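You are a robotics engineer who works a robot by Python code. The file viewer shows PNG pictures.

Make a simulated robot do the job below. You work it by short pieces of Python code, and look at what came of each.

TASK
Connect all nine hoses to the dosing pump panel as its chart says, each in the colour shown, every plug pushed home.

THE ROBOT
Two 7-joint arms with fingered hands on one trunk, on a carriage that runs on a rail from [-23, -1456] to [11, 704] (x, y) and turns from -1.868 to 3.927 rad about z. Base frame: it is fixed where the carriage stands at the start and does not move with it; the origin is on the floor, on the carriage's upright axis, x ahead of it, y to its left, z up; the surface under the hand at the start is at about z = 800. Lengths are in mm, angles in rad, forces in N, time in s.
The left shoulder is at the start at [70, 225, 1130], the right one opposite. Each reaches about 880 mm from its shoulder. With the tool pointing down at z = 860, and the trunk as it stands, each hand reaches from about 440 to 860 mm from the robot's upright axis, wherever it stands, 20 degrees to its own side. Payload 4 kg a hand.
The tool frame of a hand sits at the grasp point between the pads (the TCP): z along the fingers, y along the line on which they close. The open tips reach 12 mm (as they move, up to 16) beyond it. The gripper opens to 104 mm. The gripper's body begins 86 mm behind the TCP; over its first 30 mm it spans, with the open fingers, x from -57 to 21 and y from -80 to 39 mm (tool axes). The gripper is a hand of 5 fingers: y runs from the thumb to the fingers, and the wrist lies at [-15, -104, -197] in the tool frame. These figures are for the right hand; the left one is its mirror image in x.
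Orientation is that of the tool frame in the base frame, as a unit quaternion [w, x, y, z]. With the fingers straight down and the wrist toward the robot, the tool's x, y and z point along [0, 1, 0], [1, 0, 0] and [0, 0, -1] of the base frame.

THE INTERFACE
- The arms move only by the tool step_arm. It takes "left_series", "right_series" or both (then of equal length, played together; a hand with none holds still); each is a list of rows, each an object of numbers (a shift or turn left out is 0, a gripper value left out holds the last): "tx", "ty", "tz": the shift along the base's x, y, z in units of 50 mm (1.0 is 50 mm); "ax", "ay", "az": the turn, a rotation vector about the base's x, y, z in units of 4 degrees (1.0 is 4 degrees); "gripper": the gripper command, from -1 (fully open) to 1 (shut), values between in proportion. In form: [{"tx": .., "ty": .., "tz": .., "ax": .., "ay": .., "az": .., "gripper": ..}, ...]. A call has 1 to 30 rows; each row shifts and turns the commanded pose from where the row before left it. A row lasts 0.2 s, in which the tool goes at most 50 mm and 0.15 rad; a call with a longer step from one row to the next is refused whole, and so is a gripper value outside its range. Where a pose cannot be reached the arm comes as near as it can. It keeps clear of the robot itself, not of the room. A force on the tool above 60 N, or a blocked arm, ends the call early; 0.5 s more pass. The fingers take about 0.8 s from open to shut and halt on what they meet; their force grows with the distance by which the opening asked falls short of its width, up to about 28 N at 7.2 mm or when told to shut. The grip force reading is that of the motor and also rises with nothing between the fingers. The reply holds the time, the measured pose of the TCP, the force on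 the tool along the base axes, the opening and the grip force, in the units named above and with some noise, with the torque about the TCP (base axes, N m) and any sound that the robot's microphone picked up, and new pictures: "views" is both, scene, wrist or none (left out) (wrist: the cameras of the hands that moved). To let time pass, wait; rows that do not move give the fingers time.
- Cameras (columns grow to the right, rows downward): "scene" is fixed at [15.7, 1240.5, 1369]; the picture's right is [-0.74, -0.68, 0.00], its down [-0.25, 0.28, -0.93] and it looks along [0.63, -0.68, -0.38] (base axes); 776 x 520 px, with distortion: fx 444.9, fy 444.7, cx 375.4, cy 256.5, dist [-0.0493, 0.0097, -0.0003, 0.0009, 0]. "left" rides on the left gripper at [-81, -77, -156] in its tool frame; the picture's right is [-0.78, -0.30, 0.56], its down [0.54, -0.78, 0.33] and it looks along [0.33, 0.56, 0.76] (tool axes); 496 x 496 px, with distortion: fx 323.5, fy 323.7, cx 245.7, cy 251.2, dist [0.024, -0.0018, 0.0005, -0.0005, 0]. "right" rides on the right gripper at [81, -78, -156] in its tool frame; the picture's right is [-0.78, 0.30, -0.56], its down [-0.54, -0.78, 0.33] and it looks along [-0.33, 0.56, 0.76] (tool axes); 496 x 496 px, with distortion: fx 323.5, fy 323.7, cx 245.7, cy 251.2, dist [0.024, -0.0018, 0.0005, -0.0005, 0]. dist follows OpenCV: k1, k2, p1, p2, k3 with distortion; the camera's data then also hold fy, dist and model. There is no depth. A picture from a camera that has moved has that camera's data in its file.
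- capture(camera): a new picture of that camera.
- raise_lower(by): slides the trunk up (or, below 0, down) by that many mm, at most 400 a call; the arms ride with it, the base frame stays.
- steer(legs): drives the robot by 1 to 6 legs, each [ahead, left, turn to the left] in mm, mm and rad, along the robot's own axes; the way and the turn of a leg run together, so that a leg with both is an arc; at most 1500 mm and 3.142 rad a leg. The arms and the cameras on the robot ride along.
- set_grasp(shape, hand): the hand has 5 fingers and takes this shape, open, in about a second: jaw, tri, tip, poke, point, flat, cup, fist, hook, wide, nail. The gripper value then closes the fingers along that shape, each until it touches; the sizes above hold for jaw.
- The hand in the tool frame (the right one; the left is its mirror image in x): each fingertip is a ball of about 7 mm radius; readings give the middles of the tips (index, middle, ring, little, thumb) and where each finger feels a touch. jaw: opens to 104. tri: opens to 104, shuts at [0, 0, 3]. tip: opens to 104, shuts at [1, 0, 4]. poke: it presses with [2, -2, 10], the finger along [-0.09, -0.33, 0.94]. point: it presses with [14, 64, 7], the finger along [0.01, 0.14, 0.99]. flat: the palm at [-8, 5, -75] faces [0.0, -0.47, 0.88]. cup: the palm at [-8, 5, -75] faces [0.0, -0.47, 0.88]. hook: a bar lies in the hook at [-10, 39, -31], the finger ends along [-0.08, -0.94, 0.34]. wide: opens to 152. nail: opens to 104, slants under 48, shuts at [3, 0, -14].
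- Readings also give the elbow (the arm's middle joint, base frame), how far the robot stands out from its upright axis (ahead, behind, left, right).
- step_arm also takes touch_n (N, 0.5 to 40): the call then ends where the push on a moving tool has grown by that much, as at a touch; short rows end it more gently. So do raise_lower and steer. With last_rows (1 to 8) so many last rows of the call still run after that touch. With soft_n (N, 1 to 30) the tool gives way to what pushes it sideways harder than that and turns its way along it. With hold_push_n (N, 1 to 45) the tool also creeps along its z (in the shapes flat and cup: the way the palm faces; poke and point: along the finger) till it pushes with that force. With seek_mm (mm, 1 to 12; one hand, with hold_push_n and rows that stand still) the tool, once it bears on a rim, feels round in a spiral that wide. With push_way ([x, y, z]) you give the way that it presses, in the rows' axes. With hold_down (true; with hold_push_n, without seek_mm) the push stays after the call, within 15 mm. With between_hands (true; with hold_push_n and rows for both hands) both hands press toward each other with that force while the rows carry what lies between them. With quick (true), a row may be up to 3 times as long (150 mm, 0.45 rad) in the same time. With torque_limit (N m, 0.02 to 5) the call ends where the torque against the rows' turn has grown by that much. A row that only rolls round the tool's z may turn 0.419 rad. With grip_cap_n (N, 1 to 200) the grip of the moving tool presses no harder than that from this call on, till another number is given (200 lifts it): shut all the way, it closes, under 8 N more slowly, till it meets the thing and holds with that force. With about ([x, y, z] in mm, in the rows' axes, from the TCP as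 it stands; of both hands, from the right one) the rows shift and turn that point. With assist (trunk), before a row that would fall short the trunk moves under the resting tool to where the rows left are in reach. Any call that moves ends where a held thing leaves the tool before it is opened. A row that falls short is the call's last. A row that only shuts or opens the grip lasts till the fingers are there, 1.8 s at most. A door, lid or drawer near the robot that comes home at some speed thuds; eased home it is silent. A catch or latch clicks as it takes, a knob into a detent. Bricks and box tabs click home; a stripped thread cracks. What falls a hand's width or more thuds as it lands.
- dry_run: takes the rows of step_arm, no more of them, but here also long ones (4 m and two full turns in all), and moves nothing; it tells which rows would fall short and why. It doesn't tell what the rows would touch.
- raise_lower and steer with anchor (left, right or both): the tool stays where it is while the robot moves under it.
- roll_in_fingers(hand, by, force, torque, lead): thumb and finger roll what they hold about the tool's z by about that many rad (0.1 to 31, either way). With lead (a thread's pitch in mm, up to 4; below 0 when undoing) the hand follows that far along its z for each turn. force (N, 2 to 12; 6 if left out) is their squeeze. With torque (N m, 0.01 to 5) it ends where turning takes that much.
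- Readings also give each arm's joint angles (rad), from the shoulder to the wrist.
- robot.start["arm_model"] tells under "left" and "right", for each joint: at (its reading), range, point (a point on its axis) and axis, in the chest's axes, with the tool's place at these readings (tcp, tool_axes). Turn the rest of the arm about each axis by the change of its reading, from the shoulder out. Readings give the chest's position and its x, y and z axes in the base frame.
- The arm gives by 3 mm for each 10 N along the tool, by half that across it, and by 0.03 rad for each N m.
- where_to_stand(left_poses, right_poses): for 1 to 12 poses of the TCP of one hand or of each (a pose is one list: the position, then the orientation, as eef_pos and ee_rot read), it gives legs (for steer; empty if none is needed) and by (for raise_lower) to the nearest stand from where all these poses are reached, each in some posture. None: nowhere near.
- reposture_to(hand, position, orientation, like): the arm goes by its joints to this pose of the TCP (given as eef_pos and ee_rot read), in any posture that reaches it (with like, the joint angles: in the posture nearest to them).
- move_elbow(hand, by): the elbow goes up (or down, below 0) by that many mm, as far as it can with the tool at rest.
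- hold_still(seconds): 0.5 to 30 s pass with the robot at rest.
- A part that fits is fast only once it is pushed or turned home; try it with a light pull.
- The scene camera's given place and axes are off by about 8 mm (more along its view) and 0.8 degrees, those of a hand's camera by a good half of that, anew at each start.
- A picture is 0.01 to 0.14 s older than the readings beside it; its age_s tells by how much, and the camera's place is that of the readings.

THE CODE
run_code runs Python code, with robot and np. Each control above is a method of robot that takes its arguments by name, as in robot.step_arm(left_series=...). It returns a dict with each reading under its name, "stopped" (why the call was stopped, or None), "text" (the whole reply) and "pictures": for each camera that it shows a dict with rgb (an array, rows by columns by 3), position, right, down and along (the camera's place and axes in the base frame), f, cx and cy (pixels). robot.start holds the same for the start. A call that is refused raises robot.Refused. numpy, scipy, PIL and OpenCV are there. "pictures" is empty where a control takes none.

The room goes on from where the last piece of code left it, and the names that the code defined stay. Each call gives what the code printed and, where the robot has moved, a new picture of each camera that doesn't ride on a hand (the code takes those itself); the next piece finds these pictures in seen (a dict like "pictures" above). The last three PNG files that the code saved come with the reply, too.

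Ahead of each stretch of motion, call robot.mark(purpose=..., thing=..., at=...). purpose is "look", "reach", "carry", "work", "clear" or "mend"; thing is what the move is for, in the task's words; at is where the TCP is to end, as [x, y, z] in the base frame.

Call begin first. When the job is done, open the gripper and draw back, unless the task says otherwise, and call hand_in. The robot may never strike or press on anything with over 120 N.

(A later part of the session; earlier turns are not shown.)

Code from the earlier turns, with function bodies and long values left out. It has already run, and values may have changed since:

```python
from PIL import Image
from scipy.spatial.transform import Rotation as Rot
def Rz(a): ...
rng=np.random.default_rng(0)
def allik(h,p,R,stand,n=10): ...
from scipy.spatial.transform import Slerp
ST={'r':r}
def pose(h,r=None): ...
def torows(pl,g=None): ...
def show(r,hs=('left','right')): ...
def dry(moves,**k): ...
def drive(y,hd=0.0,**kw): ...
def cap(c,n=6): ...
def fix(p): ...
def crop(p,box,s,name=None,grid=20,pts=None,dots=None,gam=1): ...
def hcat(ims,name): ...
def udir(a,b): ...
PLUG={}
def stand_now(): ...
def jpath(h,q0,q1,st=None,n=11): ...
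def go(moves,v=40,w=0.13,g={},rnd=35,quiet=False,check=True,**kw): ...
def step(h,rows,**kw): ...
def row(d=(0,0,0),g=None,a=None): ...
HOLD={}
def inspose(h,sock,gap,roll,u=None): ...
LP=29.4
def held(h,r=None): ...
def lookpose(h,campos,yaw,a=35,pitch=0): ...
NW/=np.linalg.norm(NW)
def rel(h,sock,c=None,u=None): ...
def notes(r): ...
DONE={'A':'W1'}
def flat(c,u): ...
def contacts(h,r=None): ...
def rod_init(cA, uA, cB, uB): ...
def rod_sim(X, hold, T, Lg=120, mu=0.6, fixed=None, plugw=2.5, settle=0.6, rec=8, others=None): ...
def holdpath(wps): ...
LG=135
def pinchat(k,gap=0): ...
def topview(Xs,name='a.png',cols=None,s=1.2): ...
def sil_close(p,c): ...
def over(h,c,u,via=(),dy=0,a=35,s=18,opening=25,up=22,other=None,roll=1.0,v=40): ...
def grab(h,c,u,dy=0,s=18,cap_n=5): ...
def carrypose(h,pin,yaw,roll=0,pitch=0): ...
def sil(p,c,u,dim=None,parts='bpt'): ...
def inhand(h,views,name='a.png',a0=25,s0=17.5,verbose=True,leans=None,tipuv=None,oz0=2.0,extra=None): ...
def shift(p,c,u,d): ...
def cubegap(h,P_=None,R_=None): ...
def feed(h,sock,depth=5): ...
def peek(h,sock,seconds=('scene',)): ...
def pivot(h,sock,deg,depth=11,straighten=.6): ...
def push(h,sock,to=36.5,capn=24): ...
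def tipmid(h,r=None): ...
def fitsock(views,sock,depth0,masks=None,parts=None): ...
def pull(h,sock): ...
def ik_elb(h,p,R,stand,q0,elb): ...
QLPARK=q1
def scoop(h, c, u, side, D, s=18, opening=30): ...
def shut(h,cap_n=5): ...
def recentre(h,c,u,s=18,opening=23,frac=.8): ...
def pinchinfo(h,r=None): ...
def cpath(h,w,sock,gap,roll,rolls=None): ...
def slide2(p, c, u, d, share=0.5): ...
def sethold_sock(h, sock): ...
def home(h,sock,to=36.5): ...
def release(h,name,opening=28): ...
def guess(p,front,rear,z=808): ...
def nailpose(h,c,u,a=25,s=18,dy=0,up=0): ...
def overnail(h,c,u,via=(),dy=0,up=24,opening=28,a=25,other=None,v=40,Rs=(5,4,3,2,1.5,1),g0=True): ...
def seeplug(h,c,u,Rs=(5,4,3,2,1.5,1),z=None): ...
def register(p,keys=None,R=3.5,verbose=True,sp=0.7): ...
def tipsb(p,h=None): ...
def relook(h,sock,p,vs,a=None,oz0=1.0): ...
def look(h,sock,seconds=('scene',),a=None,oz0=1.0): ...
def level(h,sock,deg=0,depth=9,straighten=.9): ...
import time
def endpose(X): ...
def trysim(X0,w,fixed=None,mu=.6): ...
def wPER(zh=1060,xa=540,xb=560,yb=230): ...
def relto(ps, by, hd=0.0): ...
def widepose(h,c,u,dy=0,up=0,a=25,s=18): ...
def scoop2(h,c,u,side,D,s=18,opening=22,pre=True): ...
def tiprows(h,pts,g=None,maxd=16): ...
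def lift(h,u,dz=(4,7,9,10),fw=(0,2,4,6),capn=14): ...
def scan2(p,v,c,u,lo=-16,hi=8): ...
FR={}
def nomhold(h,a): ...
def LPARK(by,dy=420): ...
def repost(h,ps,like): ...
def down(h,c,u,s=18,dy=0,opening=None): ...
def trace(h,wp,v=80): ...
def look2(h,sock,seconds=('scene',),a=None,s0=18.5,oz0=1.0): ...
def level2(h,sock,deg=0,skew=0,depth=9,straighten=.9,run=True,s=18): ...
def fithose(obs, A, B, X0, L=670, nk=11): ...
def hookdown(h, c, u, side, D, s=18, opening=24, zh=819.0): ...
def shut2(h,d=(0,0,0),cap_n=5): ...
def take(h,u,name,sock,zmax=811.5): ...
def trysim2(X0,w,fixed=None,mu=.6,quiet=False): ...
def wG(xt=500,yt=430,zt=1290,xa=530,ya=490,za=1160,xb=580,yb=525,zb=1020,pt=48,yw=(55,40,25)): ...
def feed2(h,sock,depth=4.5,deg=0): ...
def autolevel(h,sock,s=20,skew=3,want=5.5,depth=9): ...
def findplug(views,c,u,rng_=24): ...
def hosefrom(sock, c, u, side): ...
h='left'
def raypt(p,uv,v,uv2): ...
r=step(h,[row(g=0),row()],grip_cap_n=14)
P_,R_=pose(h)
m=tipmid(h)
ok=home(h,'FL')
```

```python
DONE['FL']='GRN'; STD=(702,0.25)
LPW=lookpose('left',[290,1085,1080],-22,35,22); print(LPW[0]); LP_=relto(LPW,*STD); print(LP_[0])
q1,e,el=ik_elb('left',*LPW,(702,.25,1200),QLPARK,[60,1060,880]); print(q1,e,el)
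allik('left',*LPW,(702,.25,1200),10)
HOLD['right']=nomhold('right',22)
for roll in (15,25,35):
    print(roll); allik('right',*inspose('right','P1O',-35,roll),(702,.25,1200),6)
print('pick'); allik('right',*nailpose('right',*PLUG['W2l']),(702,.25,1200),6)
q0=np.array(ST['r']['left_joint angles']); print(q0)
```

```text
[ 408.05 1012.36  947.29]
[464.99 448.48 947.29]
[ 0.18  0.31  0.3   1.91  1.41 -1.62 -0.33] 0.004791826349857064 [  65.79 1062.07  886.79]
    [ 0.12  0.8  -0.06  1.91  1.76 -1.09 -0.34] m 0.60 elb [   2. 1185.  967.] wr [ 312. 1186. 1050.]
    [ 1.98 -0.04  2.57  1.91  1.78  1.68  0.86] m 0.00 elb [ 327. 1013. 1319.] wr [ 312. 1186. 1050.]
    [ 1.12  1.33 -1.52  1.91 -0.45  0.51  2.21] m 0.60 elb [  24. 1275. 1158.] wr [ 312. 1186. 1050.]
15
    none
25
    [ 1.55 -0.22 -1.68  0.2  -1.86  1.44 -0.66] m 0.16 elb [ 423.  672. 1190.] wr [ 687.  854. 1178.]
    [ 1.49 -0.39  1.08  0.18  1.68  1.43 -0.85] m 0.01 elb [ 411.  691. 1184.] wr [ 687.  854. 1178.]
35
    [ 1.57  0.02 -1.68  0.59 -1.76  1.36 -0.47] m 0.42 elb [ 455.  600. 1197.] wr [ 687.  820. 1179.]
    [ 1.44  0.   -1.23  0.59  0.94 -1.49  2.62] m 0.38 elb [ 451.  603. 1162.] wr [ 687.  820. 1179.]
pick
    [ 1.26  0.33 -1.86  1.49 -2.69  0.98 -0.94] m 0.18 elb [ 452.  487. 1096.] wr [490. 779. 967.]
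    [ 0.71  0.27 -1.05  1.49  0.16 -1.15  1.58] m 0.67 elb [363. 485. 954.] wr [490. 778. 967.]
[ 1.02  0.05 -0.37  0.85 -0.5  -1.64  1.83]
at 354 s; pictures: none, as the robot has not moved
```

```python
STD=(702,0.32); LPW=lookpose('left',[290,1040,1085],-22,35,22); LP_=relto(LPW,*STD); print(LPW[0],LP_[0])
wp=release(h,'green hose',24); P_,R_=pose(h)
go({h:wp+[(wp[-1][0]+[-70,0,60],None)]},rnd=20)
q0=np.array(ST['r']['left_joint angles']); q1,e,el=ik_elb(h,*LP_,stand_now(),QLPARK,[150,560,880]); print(q1,e,el); jpath(h,q0,q1)
S0=register(cap('scene',12),verbose=False); crop(S0,(290,200,490,360),6,'a.png',10)
```

```text
[408.05 967.36 952.29] [464.27 373.07 952.29]
left [ 614.   534.7 1050.4] F [-0.2 -0.6  0.4] w 23.8 gf 0.0 q [ 0.76 -0.08 -0.13  1.72 -0.93 -2.01  1.25] elb [322. 440. 974.]
  | left joints allow a turn about the tool's z of: [5.411, -0.349]
  err [-1.81 -1.66 -0.46] 
[ 0.19  0.26  0.12  1.98  1.34 -1.54 -0.26] 0.004244045424563114 [155.96 560.13 883.96]
  tcp [ 615.  534. 1052.] wr [ 531.  402. 1212.] elb [323. 439. 971.]
  tcp [ 621.  519. 1012.] wr [ 527.  422. 1190.] elb [310. 451. 956.]
  tcp [620. 501. 979.] wr [ 521.  441. 1170.] elb [296. 464. 943.]
  tcp [613. 481. 952.] wr [ 513.  459. 1151.] elb [280. 476. 931.]
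  tcp [601. 461. 931.] wr [ 504.  477. 1132.] elb [264. 488. 920.]
  tcp [585. 441. 918.] wr [ 494.  495. 1116.] elb [248. 500. 910.]
  tcp [565. 422. 912.] wr [ 482.  511. 1100.] elb [230. 512. 902.]
  tcp [542. 406. 913.] wr [ 469.  527. 1087.] elb [212. 524. 895.]
  tcp [517. 392. 920.] wr [ 456.  541. 1074.] elb [194. 536. 890.]
  tcp [491. 380. 933.] wr [ 442.  555. 1064.] elb [175. 548. 886.]
  tcp [464. 373. 952.] wr [ 427.  568. 1055.] elb [156. 560. 884.]
at 357 s; pictures: scene, a.png
```

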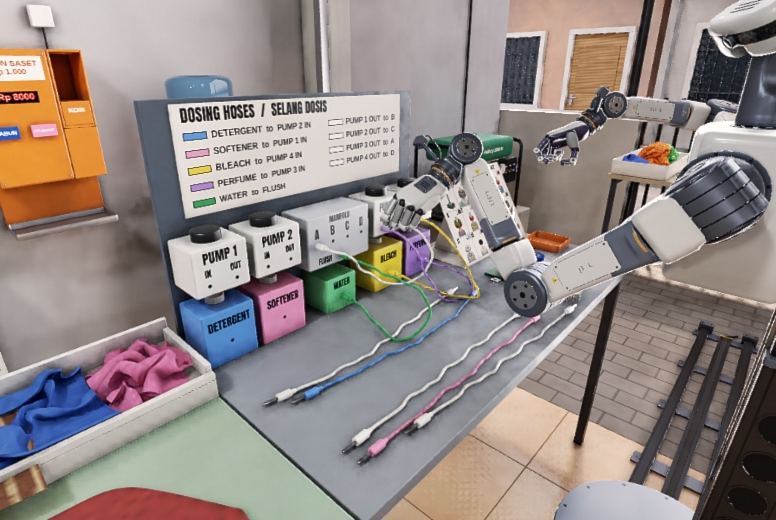

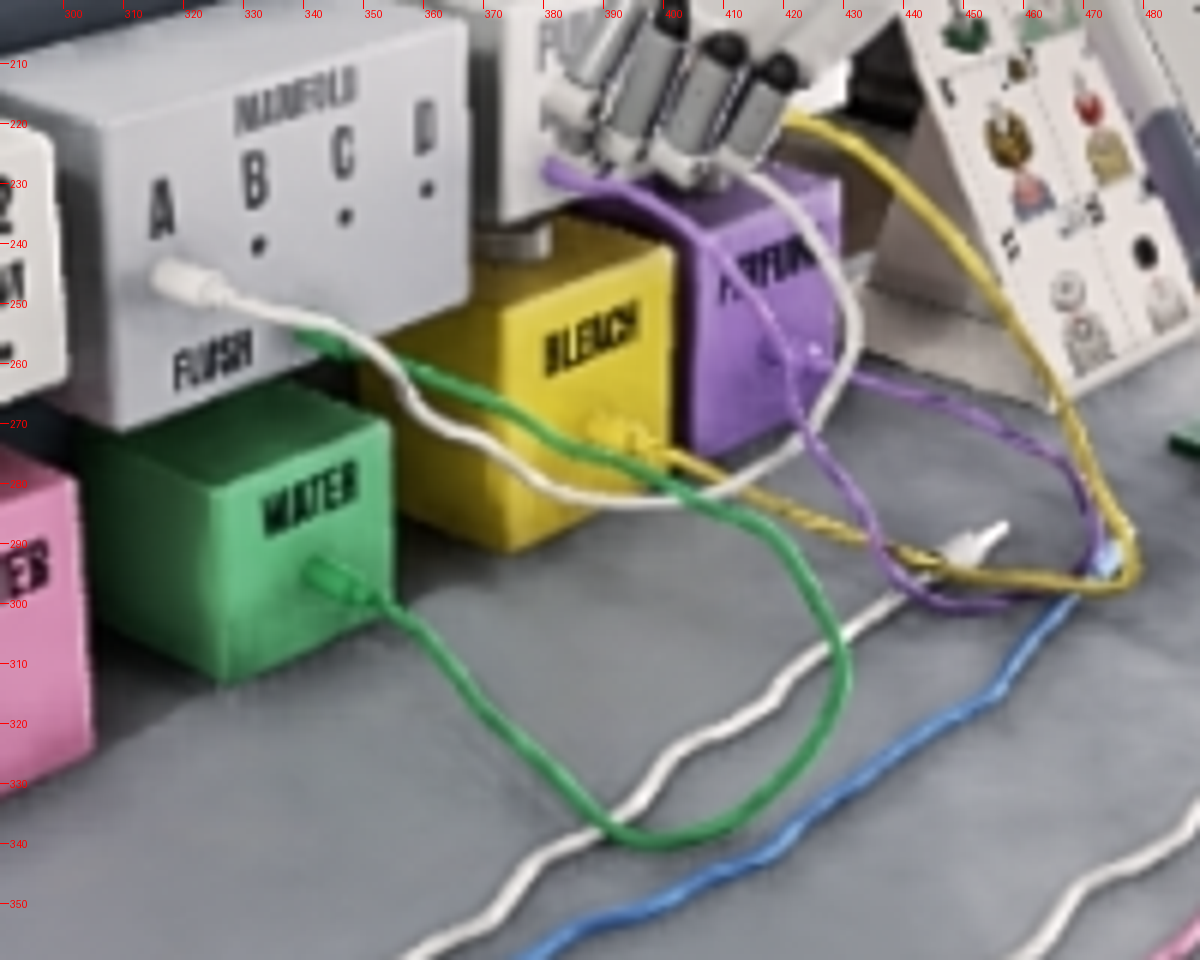

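```python
P_,R_=pose(h); Rm=Slerp([0,1],Rot.from_matrix([R_,LP_[1]]))(.65).as_matrix()
wp=[([490,440,1040],Rm),LP_]; go({h:wp})
r=ST['r']; el=np.array(r['left_elbow']); x0,y0,h0=r['robot x, y, heading']; print('elbow at the far stand',Rz(STD[1]-h0)@(el-[x0,y0,0])+[12,702,0])
```

```text
left [468.4 372.1 950.7] F [ 0.5 -0.3  0.3] w 23.8 gf 0.1 q [ 0.2   0.34  0.07  1.96  1.4  -1.45 -0.25] elb [155. 587. 889.]
  | left joints allow a turn about the tool's z of: [2.967, -2.793]
  err [ 4.13 -0.97 -1.59] 0.33
elbow at the far stand [  47.63 1074.89  889.3 ]
at 362 s; pictures: scene
```

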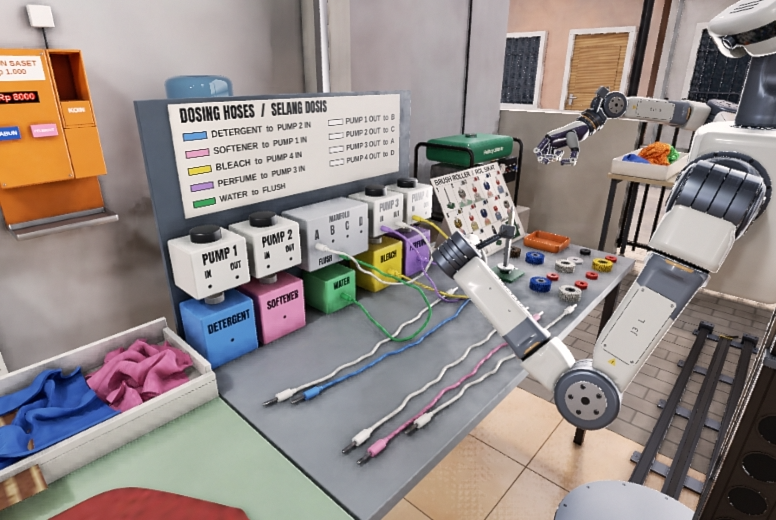

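```python
robot.mark(purpose="reach",thing="white hose",at=[604,858,820])
r=drive(*STD); show(r)
S0=register(cap('scene',12),verbose=False); pl_=register(cap('left',4)); pr_=register(cap('right',4))
for k in ('W2l','BLUl'):
    c,u,i=findplug([pl_,pr_,S0],*PLUG[k],9); print(k,c,u,i['rms'],i['n']); PLUG[k]=(c,u)
hcat([Image.fromarray(np.clip(p['rgb'],0,255).astype('uint8')).resize((744,744),Image.LANCZOS) for p in (pl_,pr_)],'b.png')
```

```text
[[80.96347081426845, 453.3756022296139, 0.315]] [13.8, 695.9, 0.315]
left [413.6 961.9 950.3] F [ 1.3 -0.4  0. ] w 23.8 gf 0.0 q [ 0.2   0.34  0.06  1.97  1.39 -1.45 -0.25] elb [  49. 1066.  891.]
right [ 504.3  663.5 1144.2] F [ 0.2 -0.5  0.3] w 28.0 gf 0.0 q [ 2.3   1.31 -2.06  2.15 -1.19  0.81 -2.44] elb [ 329.  223. 1262.]
  reg left {'B': [0.1, -0.0], 'C': [-0.1, 0.1], 'D': [-0.1, 0.1], 'SOF': [0.1, -0.1], 'P1I': [0.1, -0.0], 'P1O': [0.0, -0.0], 'P2I': [-0.1, -0.1], 'P2O': [-0.0, -0.1]} [-1.17  1.02 -0.4  -1.14  0.21 -0.45]
  reg right {'P1I': [0.1, 0.1], 'P1O': [-0.0, -0.1]} [-0.3   1.    0.5   0.71 -0.31  0.59]
W2l [607.17 884.62 807.99] [0.11 0.99 0.  ] [0.48, 0.29, 0.44] [27, 28, 21]
BLUl [569.49 836.88 807.98] [-0.06  1.    0.  ] [0.46, 0.54, 0.42] [38, 23, 12]
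at 365 s; pictures: scene, b.png
```

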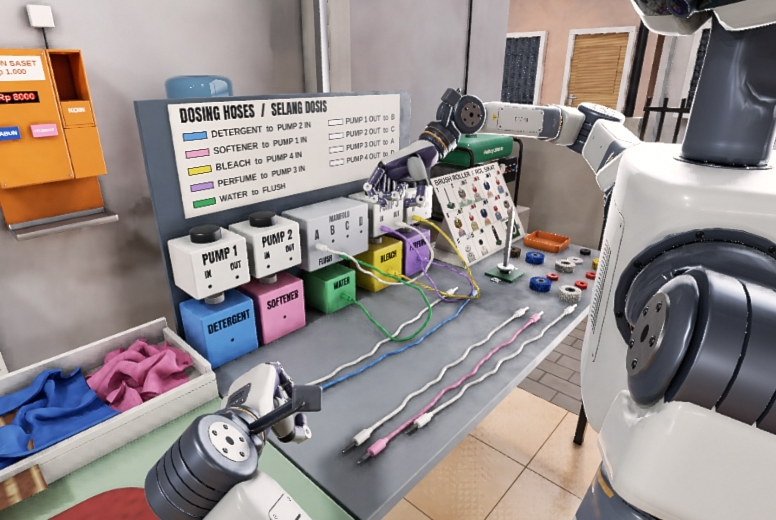

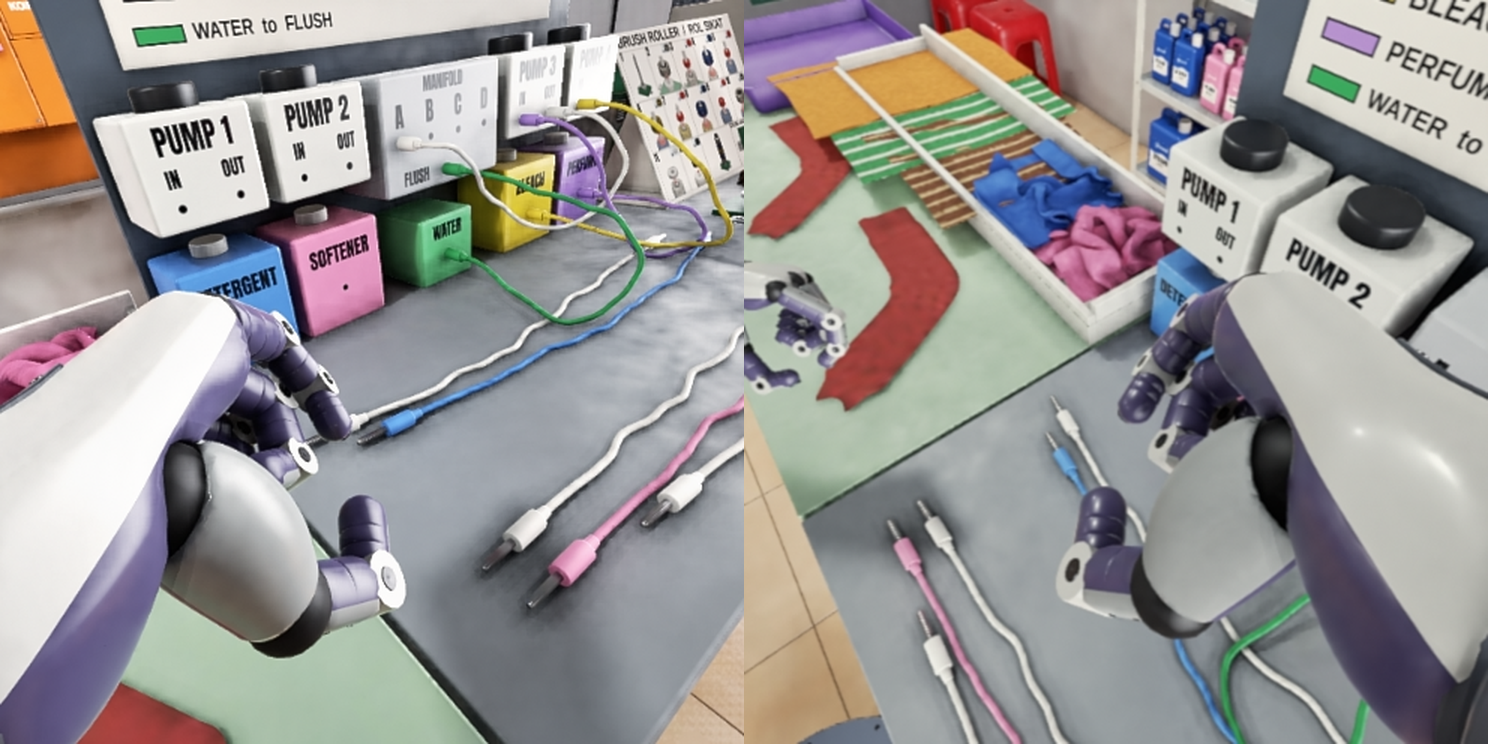

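```python
h='right'; c,u=np.array([605.8,876,808]),udir(np.radians(83),0); tg=nailpose(h,c,u,25,18,3,24)
go({h:[(tg[0]+[-15,-40,100],tg[1]),tg]},g={h:24}); c,u,p=seeplug(h,c,u)
```

```text
right [607.8 862.1 820.6] F [-0.1 -0.6 -0.6] w 24.3 gf 0.1 q [ 1.47  0.38 -2.07  1.61 -2.61  0.96 -0.74] elb [ 482.  504. 1158.]
  | right joints allow a turn about the tool's z of: [4.887, -0.349]
  err [0.13 0.17 2.97] 0.22
plug [607.28 875.73 808.  ] [0.19 0.98 0.  ] yaw 79.0 [0.58] [47] tips [626.25 857.78 833.94] [587.52 860.76 833.1 ]
at 368 s; pictures: scene, a.png
```

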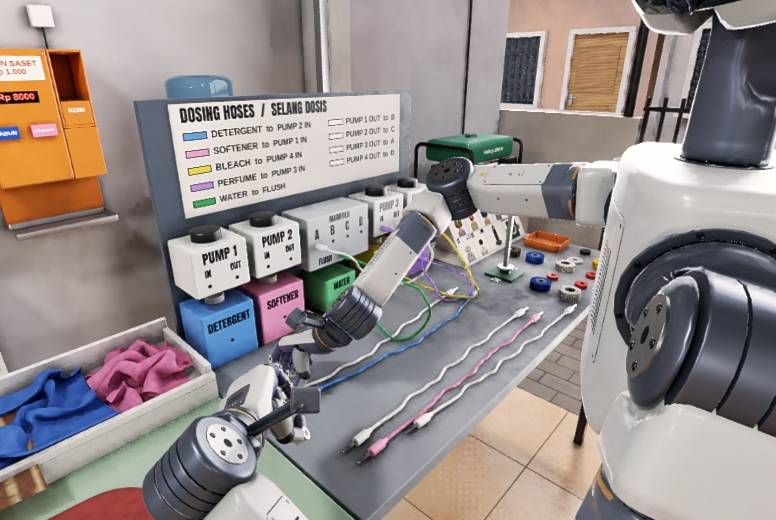

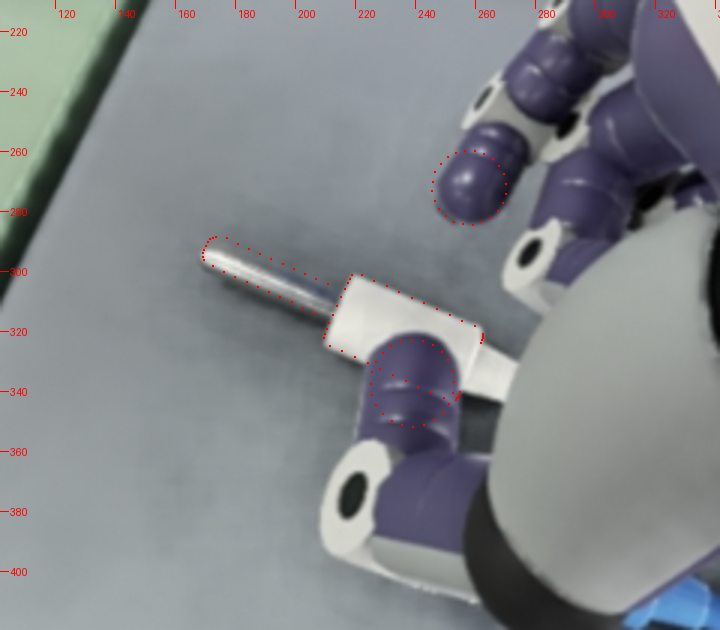

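```python
def hookdown(h,c,u,side,D,s=18,opening=24,zh=818.):
    # side +1: the index rolls the plug D mm to the thumb side; -1: the thumb rolls it to the finger side
    P_,R_=pose(h); ey=R_[:,1]*[1,1,0];ey/=np.linalg.norm(ey); b=c-s*np.array([u[0],u[1],0]); b[2]=0; o=opening/2+7.5-16.5
    def at(a,z): return b-side*a*ey+[0,0,z]
    r=step(h,tiprows(h,[at(o,824),at(o+1,zh+.5),at((o+D)/2+2,zh-1),at(D+4,815),at(D+4.5,813.5),at(D+1,813)],g=opening,maxd=12)); contacts(h)
    return at(D,808)
b=hookdown(h,c,u,-1,14); c,u,p=seeplug(h,b+18*u,u,Rs=(7,5,4,3,2,1.5,1))
```

```text
tips [637.8 855.4 812.2] [599.2 859.7 812.6] touch [None, None, None, None, [579.3, 856.7, 807.5]] F [0.1, -0.6, 1.8] w 24.3 gf 0.0 []
plug [620.34 874.16 808.  ] [0.26 0.96 0.  ] yaw 74.8 [0.6] [43] tips [638.52 857.02 810.88] [599.96 861.36 811.34]
at 370 s; pictures: scene, a.png
```

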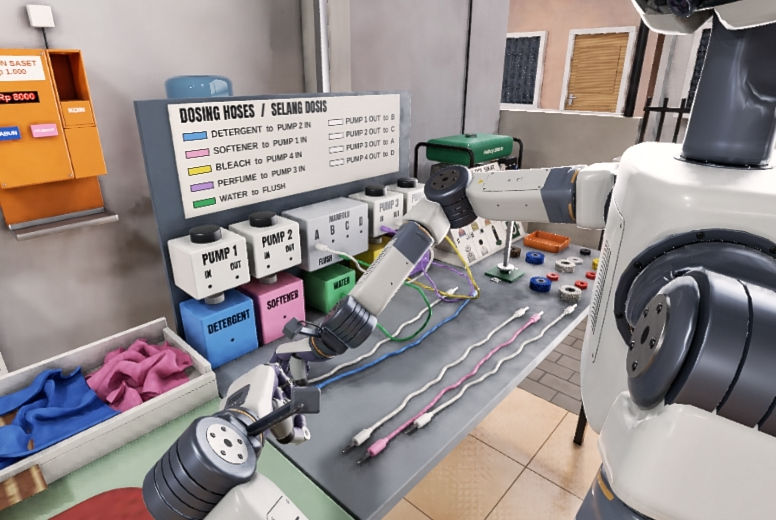

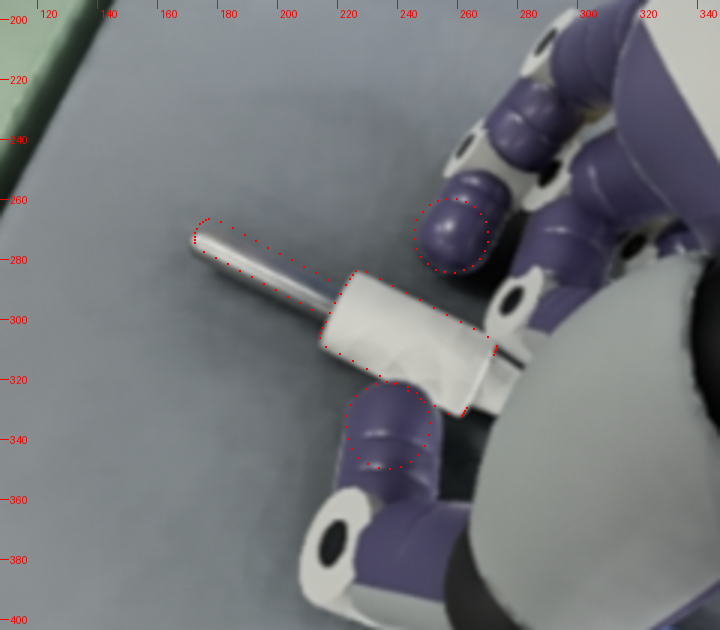

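```python
def nudge(h,d,dyaw=0,opening=None,n=2):
    P_,R_=pose(h); m=tipmid(h); pl=[]
    for t in np.linspace(0,1,n+1): Ri=Rz(np.radians(dyaw)*t)@R_; pl.append((m+np.array(d,float)*t-Ri@R_.T@(m-P_),Ri))
    return torows(pl,opening)
r=step(h,nudge(h,(4,-3,.3),-7,19)); contacts(h)
r=step(h,[row((0,0,-1.8))]*4,touch_n=2.5); contacts(h); print(tipmid(h))
p=take(h,udir(np.radians(78),0),'white hose','P1O')
```

```text
tips [639.8 850.  810.1] [603.9 857.4 812.1] touch [None, None, None, None, None] F [-0.5, -0.9, -0.4] w 20.5 gf 0.1 []
  tips [640.4 850.8 807.2] [606.6 857.6 807.6] touch [None, None, None, None, None] F [-0.2, 0.0, -0.4] w 19.4 gf 0.1 ["stopped in row 4 (right hand): the force on the tool changed by as much as was asked; the commanded pose now lies on the row's line, as far along as the tool got"]
[623.53 854.25 807.39]
  tips [633.9 853.  806.5] [608.6 856.6 808.2] touch [[631.3, 852.6, 804.9], None, None, None, [611.5, 856.4, 805.8]] F [0.3, -2.4, 2.9] w 11.7 gf 5.0 []
 mid [621.25 854.82 807.35]
  tips [633.1 863.9 835.3] [610.6 867.2 837.2] touch [[630.1, 865.1, 835.5], None, None, None, [614.9, 867.2, 836.5]] F [0.1, 0.0, -1.5] w 9.9 gf 13.6 []
  alts [(69.2, 24.0, 0.7), (69.2, 24.0, 0.7), (69.2, 24.0, 0.7), (69.2, 24.0, 0.7), (69.2, 24.0, 0.7), (69.2, 24.0, 0.7)]
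tip [631.84 912.57 836.15] pitch 1.1 yaw 79.4 | lean,skew,grip,oy,oz [24.03 -3.37 18.06  0.83  0.69]
  pinch: out [-0.1  0.6] tips [  3.4  10.3 -13.7] [  2.  -12.3 -16.1] w 9.9 gf 13.6
at 375 s; pictures: scene, a.png
```

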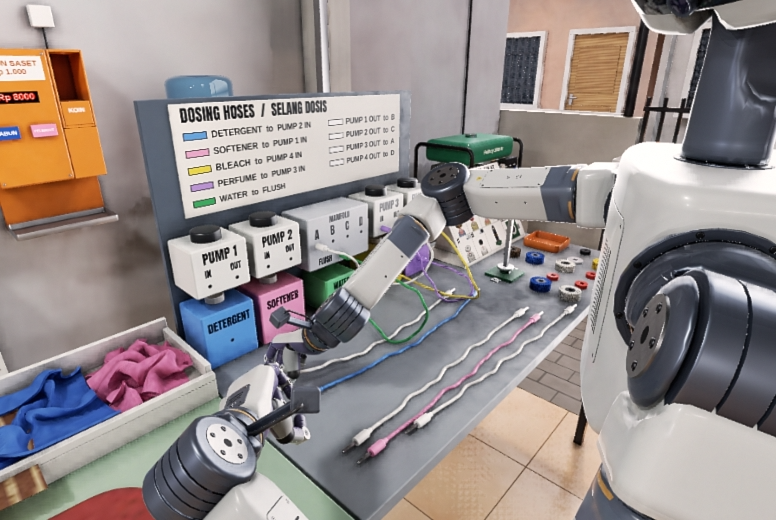

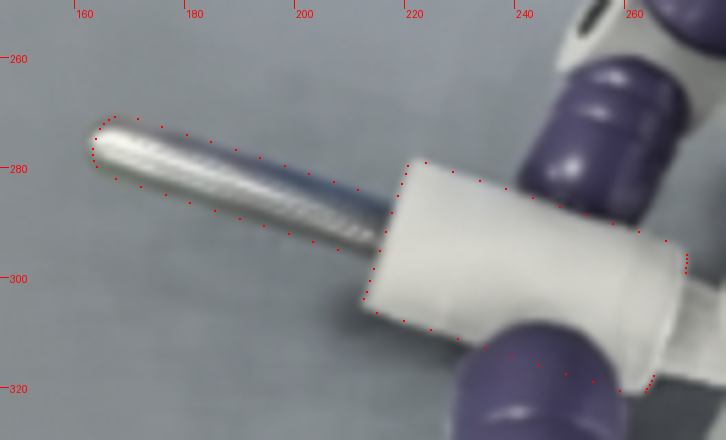

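```python
c,u=held(h); pin=c-18*u; WL=rod_init(c*[1,1,0]+[0,0,804],None,np.array([613.,287,808]),None)
e1=[([700,832,1005],0,6),(pinchat('P1O',41),0,0),(pinchat('P1O',0),0,0)]
opts={
'red U':[(pin,79,1),([630,920,930],85,22),([620,960,1200],70,42),([640,930,1290],35,48),([670,880,1140],15,30)]+e1,
'lime U2':[(pin,79,1),([630,920,930],85,22),([640,980,1200],70,42),([680,960,1340],35,50),([690,900,1160],20,30)]+e1,
'blue U3':[(pin,79,1),([630,920,930],85,22),([600,960,1200],75,42),([560,920,1380],45,55),([560,880,1200],25,40),([640,850,1070],10,22)]+e1,
'magenta F':[(pin,79,1),([630,920,930],85,22),([600,930,1200],75,42),([560,860,1440],60,58),([490,600,1440],50,60),([490,520,1390],60,58),([500,690,1240],50,42),([600,800,1090],22,25)]+e1,
'orange F2':[(pin,79,1),([630,920,930],85,22),([600,930,1200],75,42),([560,860,1380],60,55),([480,760,1400],50,58),([470,700,1330],50,50),([500,760,1200],40,40),([600,820,1080],18,25)]+e1}
Xs=[]
for k,w in opts.items(): print(k); X,FR[k]=trysim2(WL,w); Xs.append(X)
topview(Xs)
```

```text
red U
(array([614., 610., 804.]), -73) yaw max 27.3 end -26.5 | pitch max 46.5 end -14.2 [  1.   3.   5.   2. -14. -22. -26.] [-10. -14. -14. -23. -24.  -9. -14.] minx 547 end x 596..614 y max 625
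lime U2
(array([643., 717., 804.]), -70) yaw max 25.4 end -25.2 | pitch max 46.5 end -4.8 [  1.   3.   5.  -3. -19. -17. -25.] [-11. -14. -14. -25. -22.  -5.  -5.] minx 557 end x 596..643 y max 726
blue U3
(array([535., 732., 804.]), -68) yaw max 29.3 end -29.3 | pitch max 46.5 end -22.9 [  1.   3.   5.  -6. -13. -16. -29.] [-12. -14. -13. -19. -13.  -7. -23.] minx 449 end x 535..613 y max 769
magenta F
(array([358., 531., 804.]), -116) yaw max 15.9 end 3.2 | pitch max 46.5 end -33.4 [  2.   3.  -0.  -1.   5. -12.   3.] [-14. -12. -15. -17.  -9. -25. -33.] minx 358 end x 358..613 y max 808
orange F2
(array([447., 623., 804.]), -85) yaw max 17.0 end -16.8 | pitch max 46.5 end -28.8 [  2.   3.   3.  -2.   2.  -1. -17.] [-13. -13. -12. -15.  -9.  -9. -29.] minx 413 end x 447..613 y max 758
at 375 s; pictures: a.png
```

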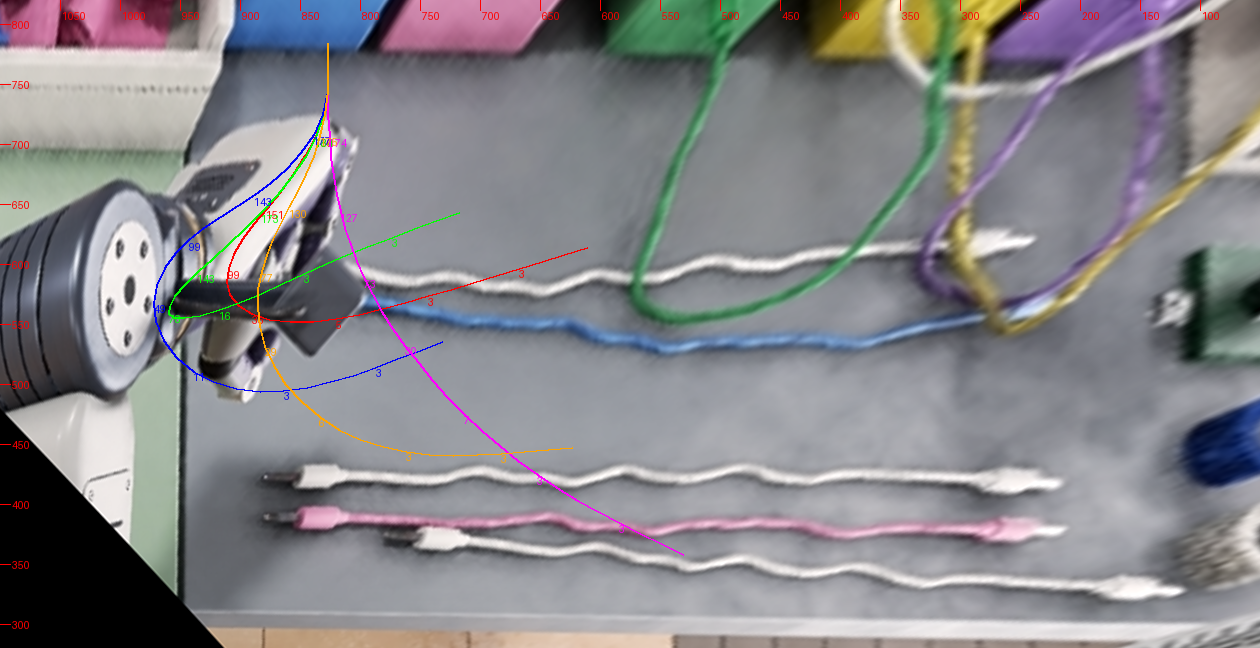

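```python
def wW(xt=520,yt=760,zt=1400,xa=510,ya=690,za=1330,xb=535,yb=750,zb=1200,yw=(45,45,36)):
    return [(pin,79,1),([625,915,930],82,22),([600,925,1200],72,42),([570,860,1370],55,54),([xt,yt,zt],yw[0],57),([xa,ya,za],yw[1],50),([xb,yb,zb],yw[2],40),([620,815,1080],17,25)]+e1
Xs=[]
for kw in [dict(),dict(xt=540,xa=530,xb=550),dict(zt=1370,za=1310),dict(yt=730,ya=660,yb=730),dict(xt=540,xa=540,xb=560,yt=730,ya=660,yb=730)]:
    print(kw); X,fr=trysim2(WL,wW(**kw)); Xs.append(X)
    if not kw: fr0=fr
topview(Xs); topview(fr0[8::3],'b.png')
wp=cpath(h,wW()[1:-2],'P1O',13,30,rolls=[0,0,0,0,3,8,18,28]); dry({h:wp},v=36); trace(h,wp,110)
```

```text
{}
(array([473., 597., 804.]), -79) yaw max 15.8 end -15.5 | pitch max 46.6 end -28.6 [  3.   3.   3.  -3.   2.  -4. -15.] [-13. -13. -12. -14.  -9. -11. -29.] minx 425 end x 473..613 y max 740
{'xt': 540, 'xa': 530, 'xb': 550}
(array([484., 589., 804.]), -76) yaw max 15.8 end -15.2 | pitch max 46.6 end -28.4 [  3.   3.   4.  -4.   2.  -5. -15.] [-13. -14. -12. -14.  -9. -12. -28.] minx 425 end x 484..613 y max 737
{'zt': 1370, 'za': 1310}
(array([486., 556., 804.]), -77) yaw max 15.8 end -11.4 | pitch max 46.6 end -29.3 [  3.   3.   4.  -5.  -5. -13. -11.] [-13. -14. -11. -15. -10. -19. -29.] minx 423 end x 486..613 y max 685
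{'yt': 730, 'ya': 660, 'yb': 730}
(array([469., 576., 804.]), -80) yaw max 15.8 end -13.0 | pitch max 46.6 end -29.1 [  3.   3.   3.  -2.   3.  -5. -13.] [-13. -13. -13. -14.  -9. -12. -29.] minx 422 end x 469..613 y max 725
{'xt': 540, 'xa': 540, 'xb': 560, 'yt': 730, 'ya': 660, 'yb': 730}
(array([487., 567., 804.]), -76) yaw max 15.8 end -12.7 | pitch max 46.6 end -28.8 [  3.   3.   3.  -3.   4.  -6. -13.] [-13. -13. -12. -14.  -9. -13. -29.] minx 429 end x 487..613 y max 722
(coarse)
37 rows: every row is in reach
right fingertips at the last pose, as now bent (base frame): [[725.0, 819.0, 982.0], [696.0, 814.0, 1021.0], [678.0, 819.0, 1021.0], [666.0, 821.0, 1022.0], [724.0, 840.0, 995.0]]
[624. 887. 853.] [ 1.36  0.39 -1.85  1.57 -2.66  1.03 -0.76] e 0.0 m 0.20 elb [ 474.  498. 1130.] wr [ 499.  796. 1014.]
[625. 919. 920.] [ 1.35  0.44 -1.73  1.64 -2.78  0.97 -0.66] e 0.0 m 0.09 elb [ 473.  483. 1129.] wr [ 495.  793. 1050.]
[ 618.  927. 1017.] [ 1.51  0.46 -1.73  1.78 -2.73  1.05 -0.51] e 0.0 m 0.13 elb [ 479.  476. 1180.] wr [ 477.  791. 1125.]
[ 610.  932. 1118.] [ 1.73  0.46 -1.74  1.86 -2.63  1.12 -0.35] e 0.0 m 0.23 elb [ 477.  476. 1246.] wr [ 457.  793. 1204.]
[ 600.  926. 1217.] [ 1.94  0.45 -1.75  1.91 -2.52  1.21 -0.21] e 0.0 m 0.34 elb [ 461.  475. 1313.] wr [ 432.  792. 1282.]
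[ 585.  891. 1311.] [ 2.17  0.46 -1.75  1.95 -2.38  1.36 -0.08] e 0.0 m 0.48 elb [ 430.  462. 1376.] wr [ 396.  780. 1354.]
[ 559.  832. 1376.] [ 2.35  0.51 -1.74  2.04 -2.25  1.53 -0.01] e 0.0 m 0.47 elb [ 395.  433. 1415.] wr [ 353.  750. 1403.]
[ 526.  749. 1373.] [ 2.45  0.69 -1.71  2.25 -2.15  1.67  0.02] e 0.0 m 0.26 elb [ 373.  372. 1411.] wr [ 313.  687. 1403.]
[ 523.  712. 1296.] [ 2.36  0.82 -1.74  2.42 -2.16  1.67  0.02] e 0.0 m 0.10 elb [ 381.  338. 1373.] wr [ 316.  651. 1352.]
[ 542.  752. 1205.] [ 2.3   0.59 -1.97  2.34 -2.16  1.64  0.27] e 0.0 m 0.18 elb [ 407.  412. 1391.] wr [ 339.  708. 1289.]
[ 588.  792. 1125.] [ 2.14  0.41 -2.04  2.06 -2.08  1.56  0.34] e 0.0 m 0.45 elb [ 438.  480. 1365.] wr [ 399.  774. 1244.]
[ 638.  824. 1059.] [ 1.94  0.3  -2.    1.72 -1.98  1.51  0.26] e 0.0 m 0.50 elb [ 462.  524. 1313.] wr [ 474.  828. 1211.]
[ 680.  833. 1017.] [ 1.8   0.26 -1.92  1.4  -1.86  1.47  0.13] e 0.0 m 0.53 elb [ 473.  543. 1269.] wr [ 549.  846. 1198.]
[710. 837. 989.] [ 1.7   0.21 -1.85  1.14 -1.77  1.46 -0.02] e 0.0 m 0.54 elb [ 475.  562. 1238.] wr [ 606.  850. 1187.]
[726. 835. 975.] [ 1.65  0.18 -1.81  0.98 -1.73  1.46 -0.14] e 0.0 m 0.55 elb [ 475.  572. 1222.] wr [ 638.  844. 1180.]
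at 375 s; pictures: scene, a.png, b.png
```

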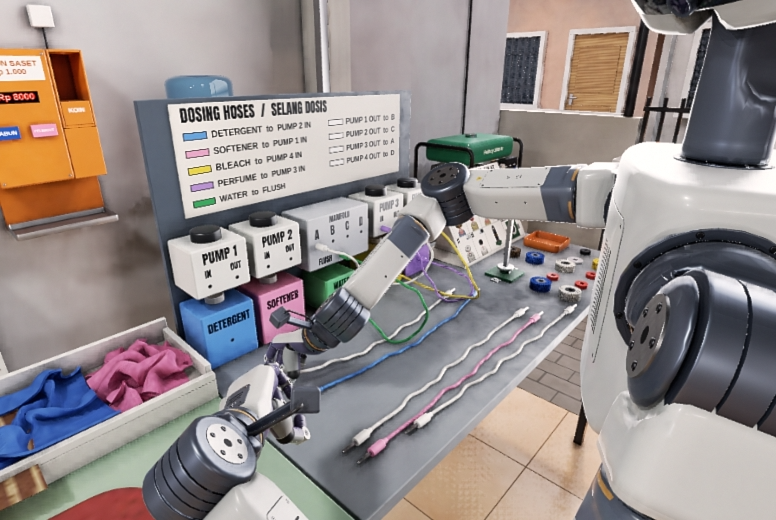

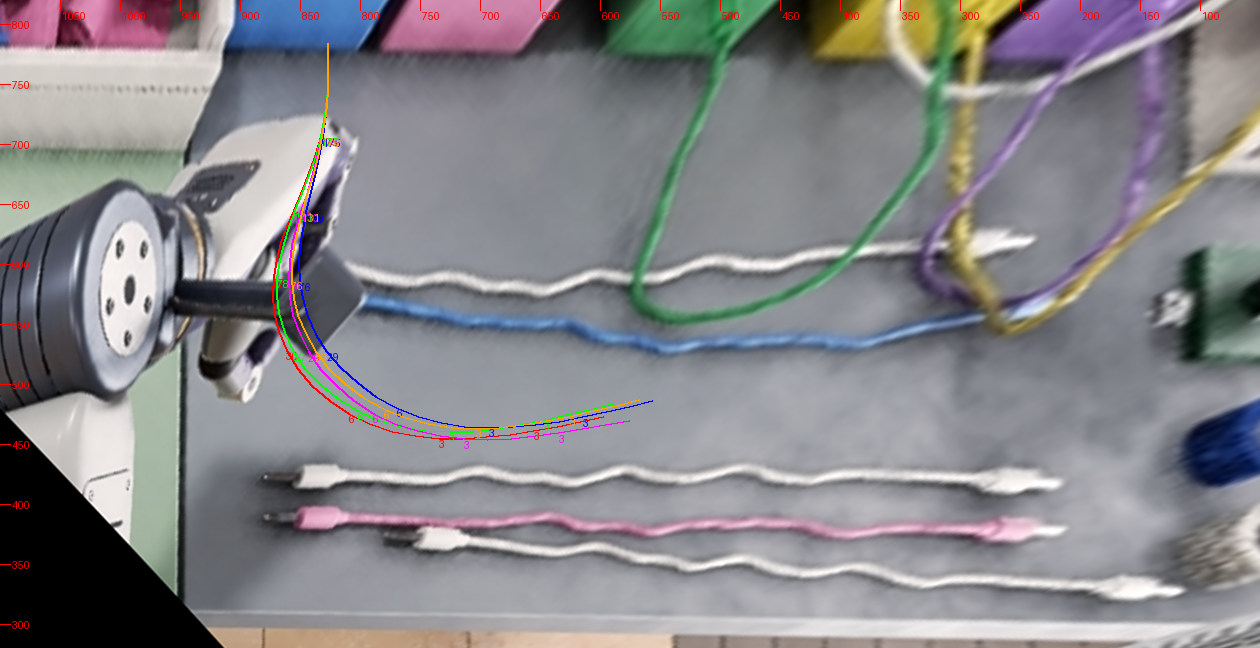

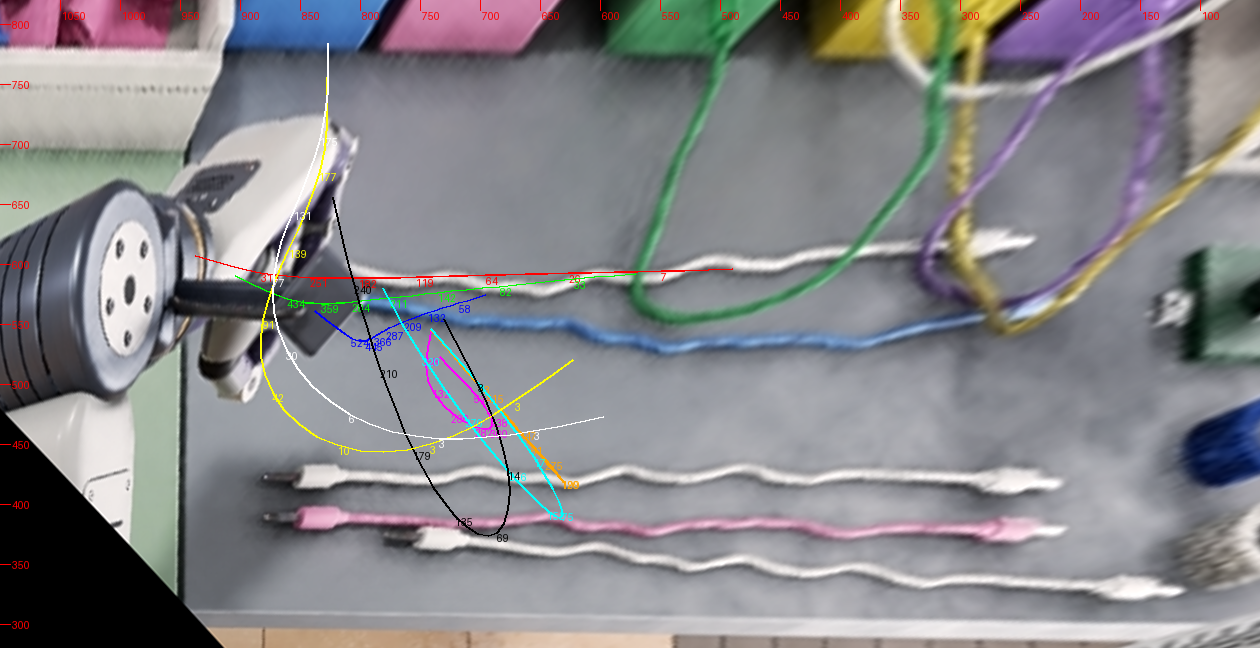

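```python
def metrics(X0,w,fixed=None):
    f,T=holdpath(w); X,Mx,fr=rod_sim(X0,f,T,LG,.6,fixed=fixed,rec=32,settle=.3); A=np.concatenate(fr); low=A[A[:,2]<814]
    from scipy.ndimage import uniform_filter1d as uf
    M=np.array([b for a,b in Mx])/1000; mz=uf(M[:,2],3); U=np.array([(x[-1]-x[-8]) for x in fr]); U/=np.linalg.norm(U,axis=1)[:,None]
    return dict(X=X,fr=fr,ym=np.abs(mz[3:]).max(),ye=mz[-1],minx=low[:,0].min(),end=X[-1],yaw=endpose(X)[1],trail=(-U[:,1]).min(),tr=np.array([x[-1] for x in fr]))
def wW2(x):
    return [(pin,79,1),([625,915,930],82,22),([590,935,1170],75,40),(list(x[0:3]),x[3],50),(list(x[4:7]),x[7],40),(list(x[8:11]),x[11],25)]+e1
def costW(m):
    return max(m['ym']-16,0)**2/9+((m['end'][0]-485)/15)**2+((m['end'][1]-600)/35)**2+(max(435-m['minx'],0)/15)**2+(max(.35-m['trail'],0)/.1)**2+(max(615-m['tr'][:,1].max(),0)/8)**2
x=np.array([480,880,1330,50, 500,830,1210,30, 610,820,1080,12.]); sg_=np.array([30,30,20,12, 30,30,25,12, 25,25,20,8.]); lo=np.array([470,600,1200,0, 490,600,1100,-20, 540,700,1020,-20.])
m=metrics(WL,wW2(x)); best=(costW(m),x,m); t=time.time(); n=0
while time.time()-t<100:
    y=np.maximum(best[1]+sg_*rng.normal(size=12)*(rng.random(12)<.5),lo); m=metrics(WL,wW2(y)); cc=costW(m); n+=1
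    if cc<best[0]: best=(cc,y,m)
m=best[2]; print(n,best[0],best[1].round(),{k:m[k] for k in ('ym','ye','minx','end','yaw','trail')},m['tr'][:,1].max()); topview(m['fr'][8::3])
```

```text
37 1.190713584465055 [ 483.  855. 1355.   52.  571.  791. 1280.   41.  625.  723. 1074.   19.] {'ym': np.float64(18.72604114145284), 'ye': np.float64(-17.490915600930183), 'minx': np.float64(428.083608815347), 'end': array([489.12, 609.7 , 803.91]), 'yaw': -75, 'trail': np.float64(0.49719184154102575)} 670.6877927149008
at 375 s; pictures: a.png
```

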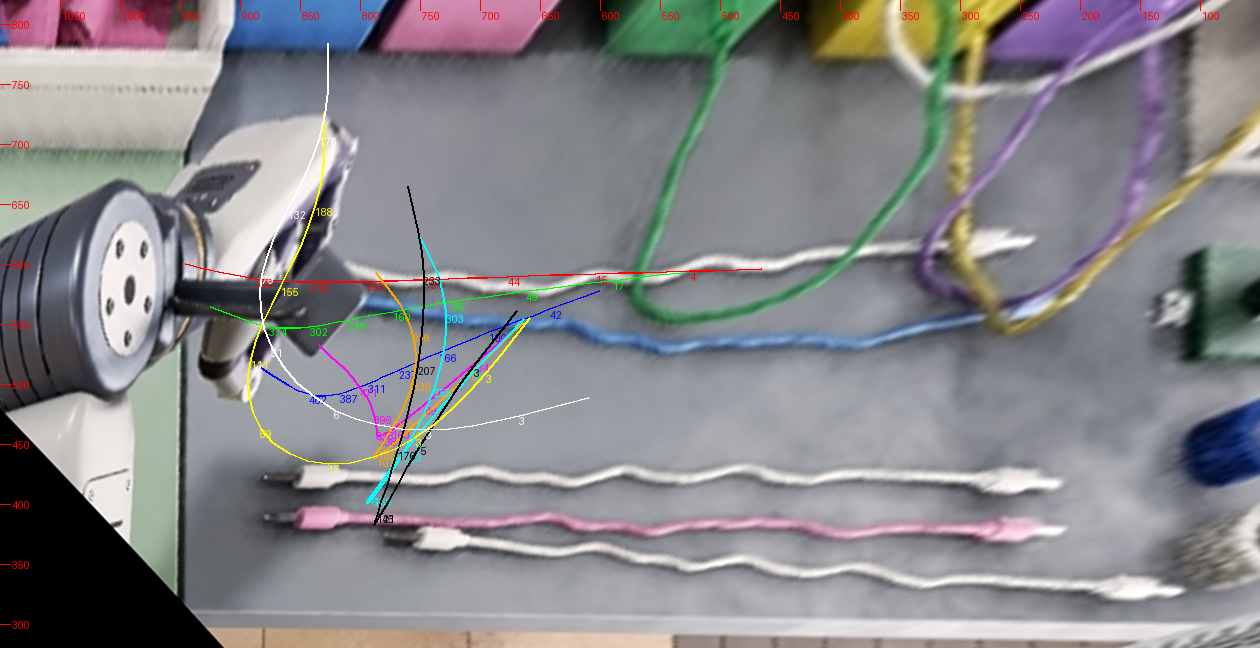

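```python
xw=np.array([490,858,1355,52, 568,795,1278,41, 628,750,1085,19.]); w=wW2(xw)
wp=cpath(h,w[1:-2],'P1O',13,30,rolls=[0,0,0,5,16,28]); dry({h:wp},v=36)
go({h:wp[:3]},v=34,g={h:0},grip_cap_n=14); pinchinfo(h)
pl_=fix(cap('left',3)); S1=fix(cap('scene',4)); hcat([Image.fromarray(np.clip(pl_['rgb'],0,255).astype('uint8')).resize((744,744),Image.LANCZOS),crop(S1,(260,200,520,440),3.1,None,20)],'a.png')
```

```text
(coarse)
32 rows: every row is in reach
right fingertips at the last pose, as now bent (base frame): [[725.0, 819.0, 982.0], [696.0, 814.0, 1021.0], [679.0, 819.0, 1021.0], [666.0, 821.0, 1022.0], [724.0, 840.0, 995.0]]
right [ 498.   868.9 1349.9] F [ 0.7 -0.5 -0.1] w 9.9 gf 13.6 q [ 2.23  0.36 -1.52  2.08 -2.19  1.8  -0.01] elb [ 422.  493. 1401.]
  | right_touch: [[4.5, 7.3, -14.1], -, -, -, [4.2, -8.1, -14.7]]
  | right joints allow a turn about the tool's z of: [4.538, -1.047]
  err [0.4  1.16 1.5 ] 0.35
  pinch: out [-0.8  1. ] tips [  3.4  10.3 -13.7] [  4.4 -13.1 -15.7] w 9.9 gf 13.6
at 380 s; pictures: scene, a.png
```

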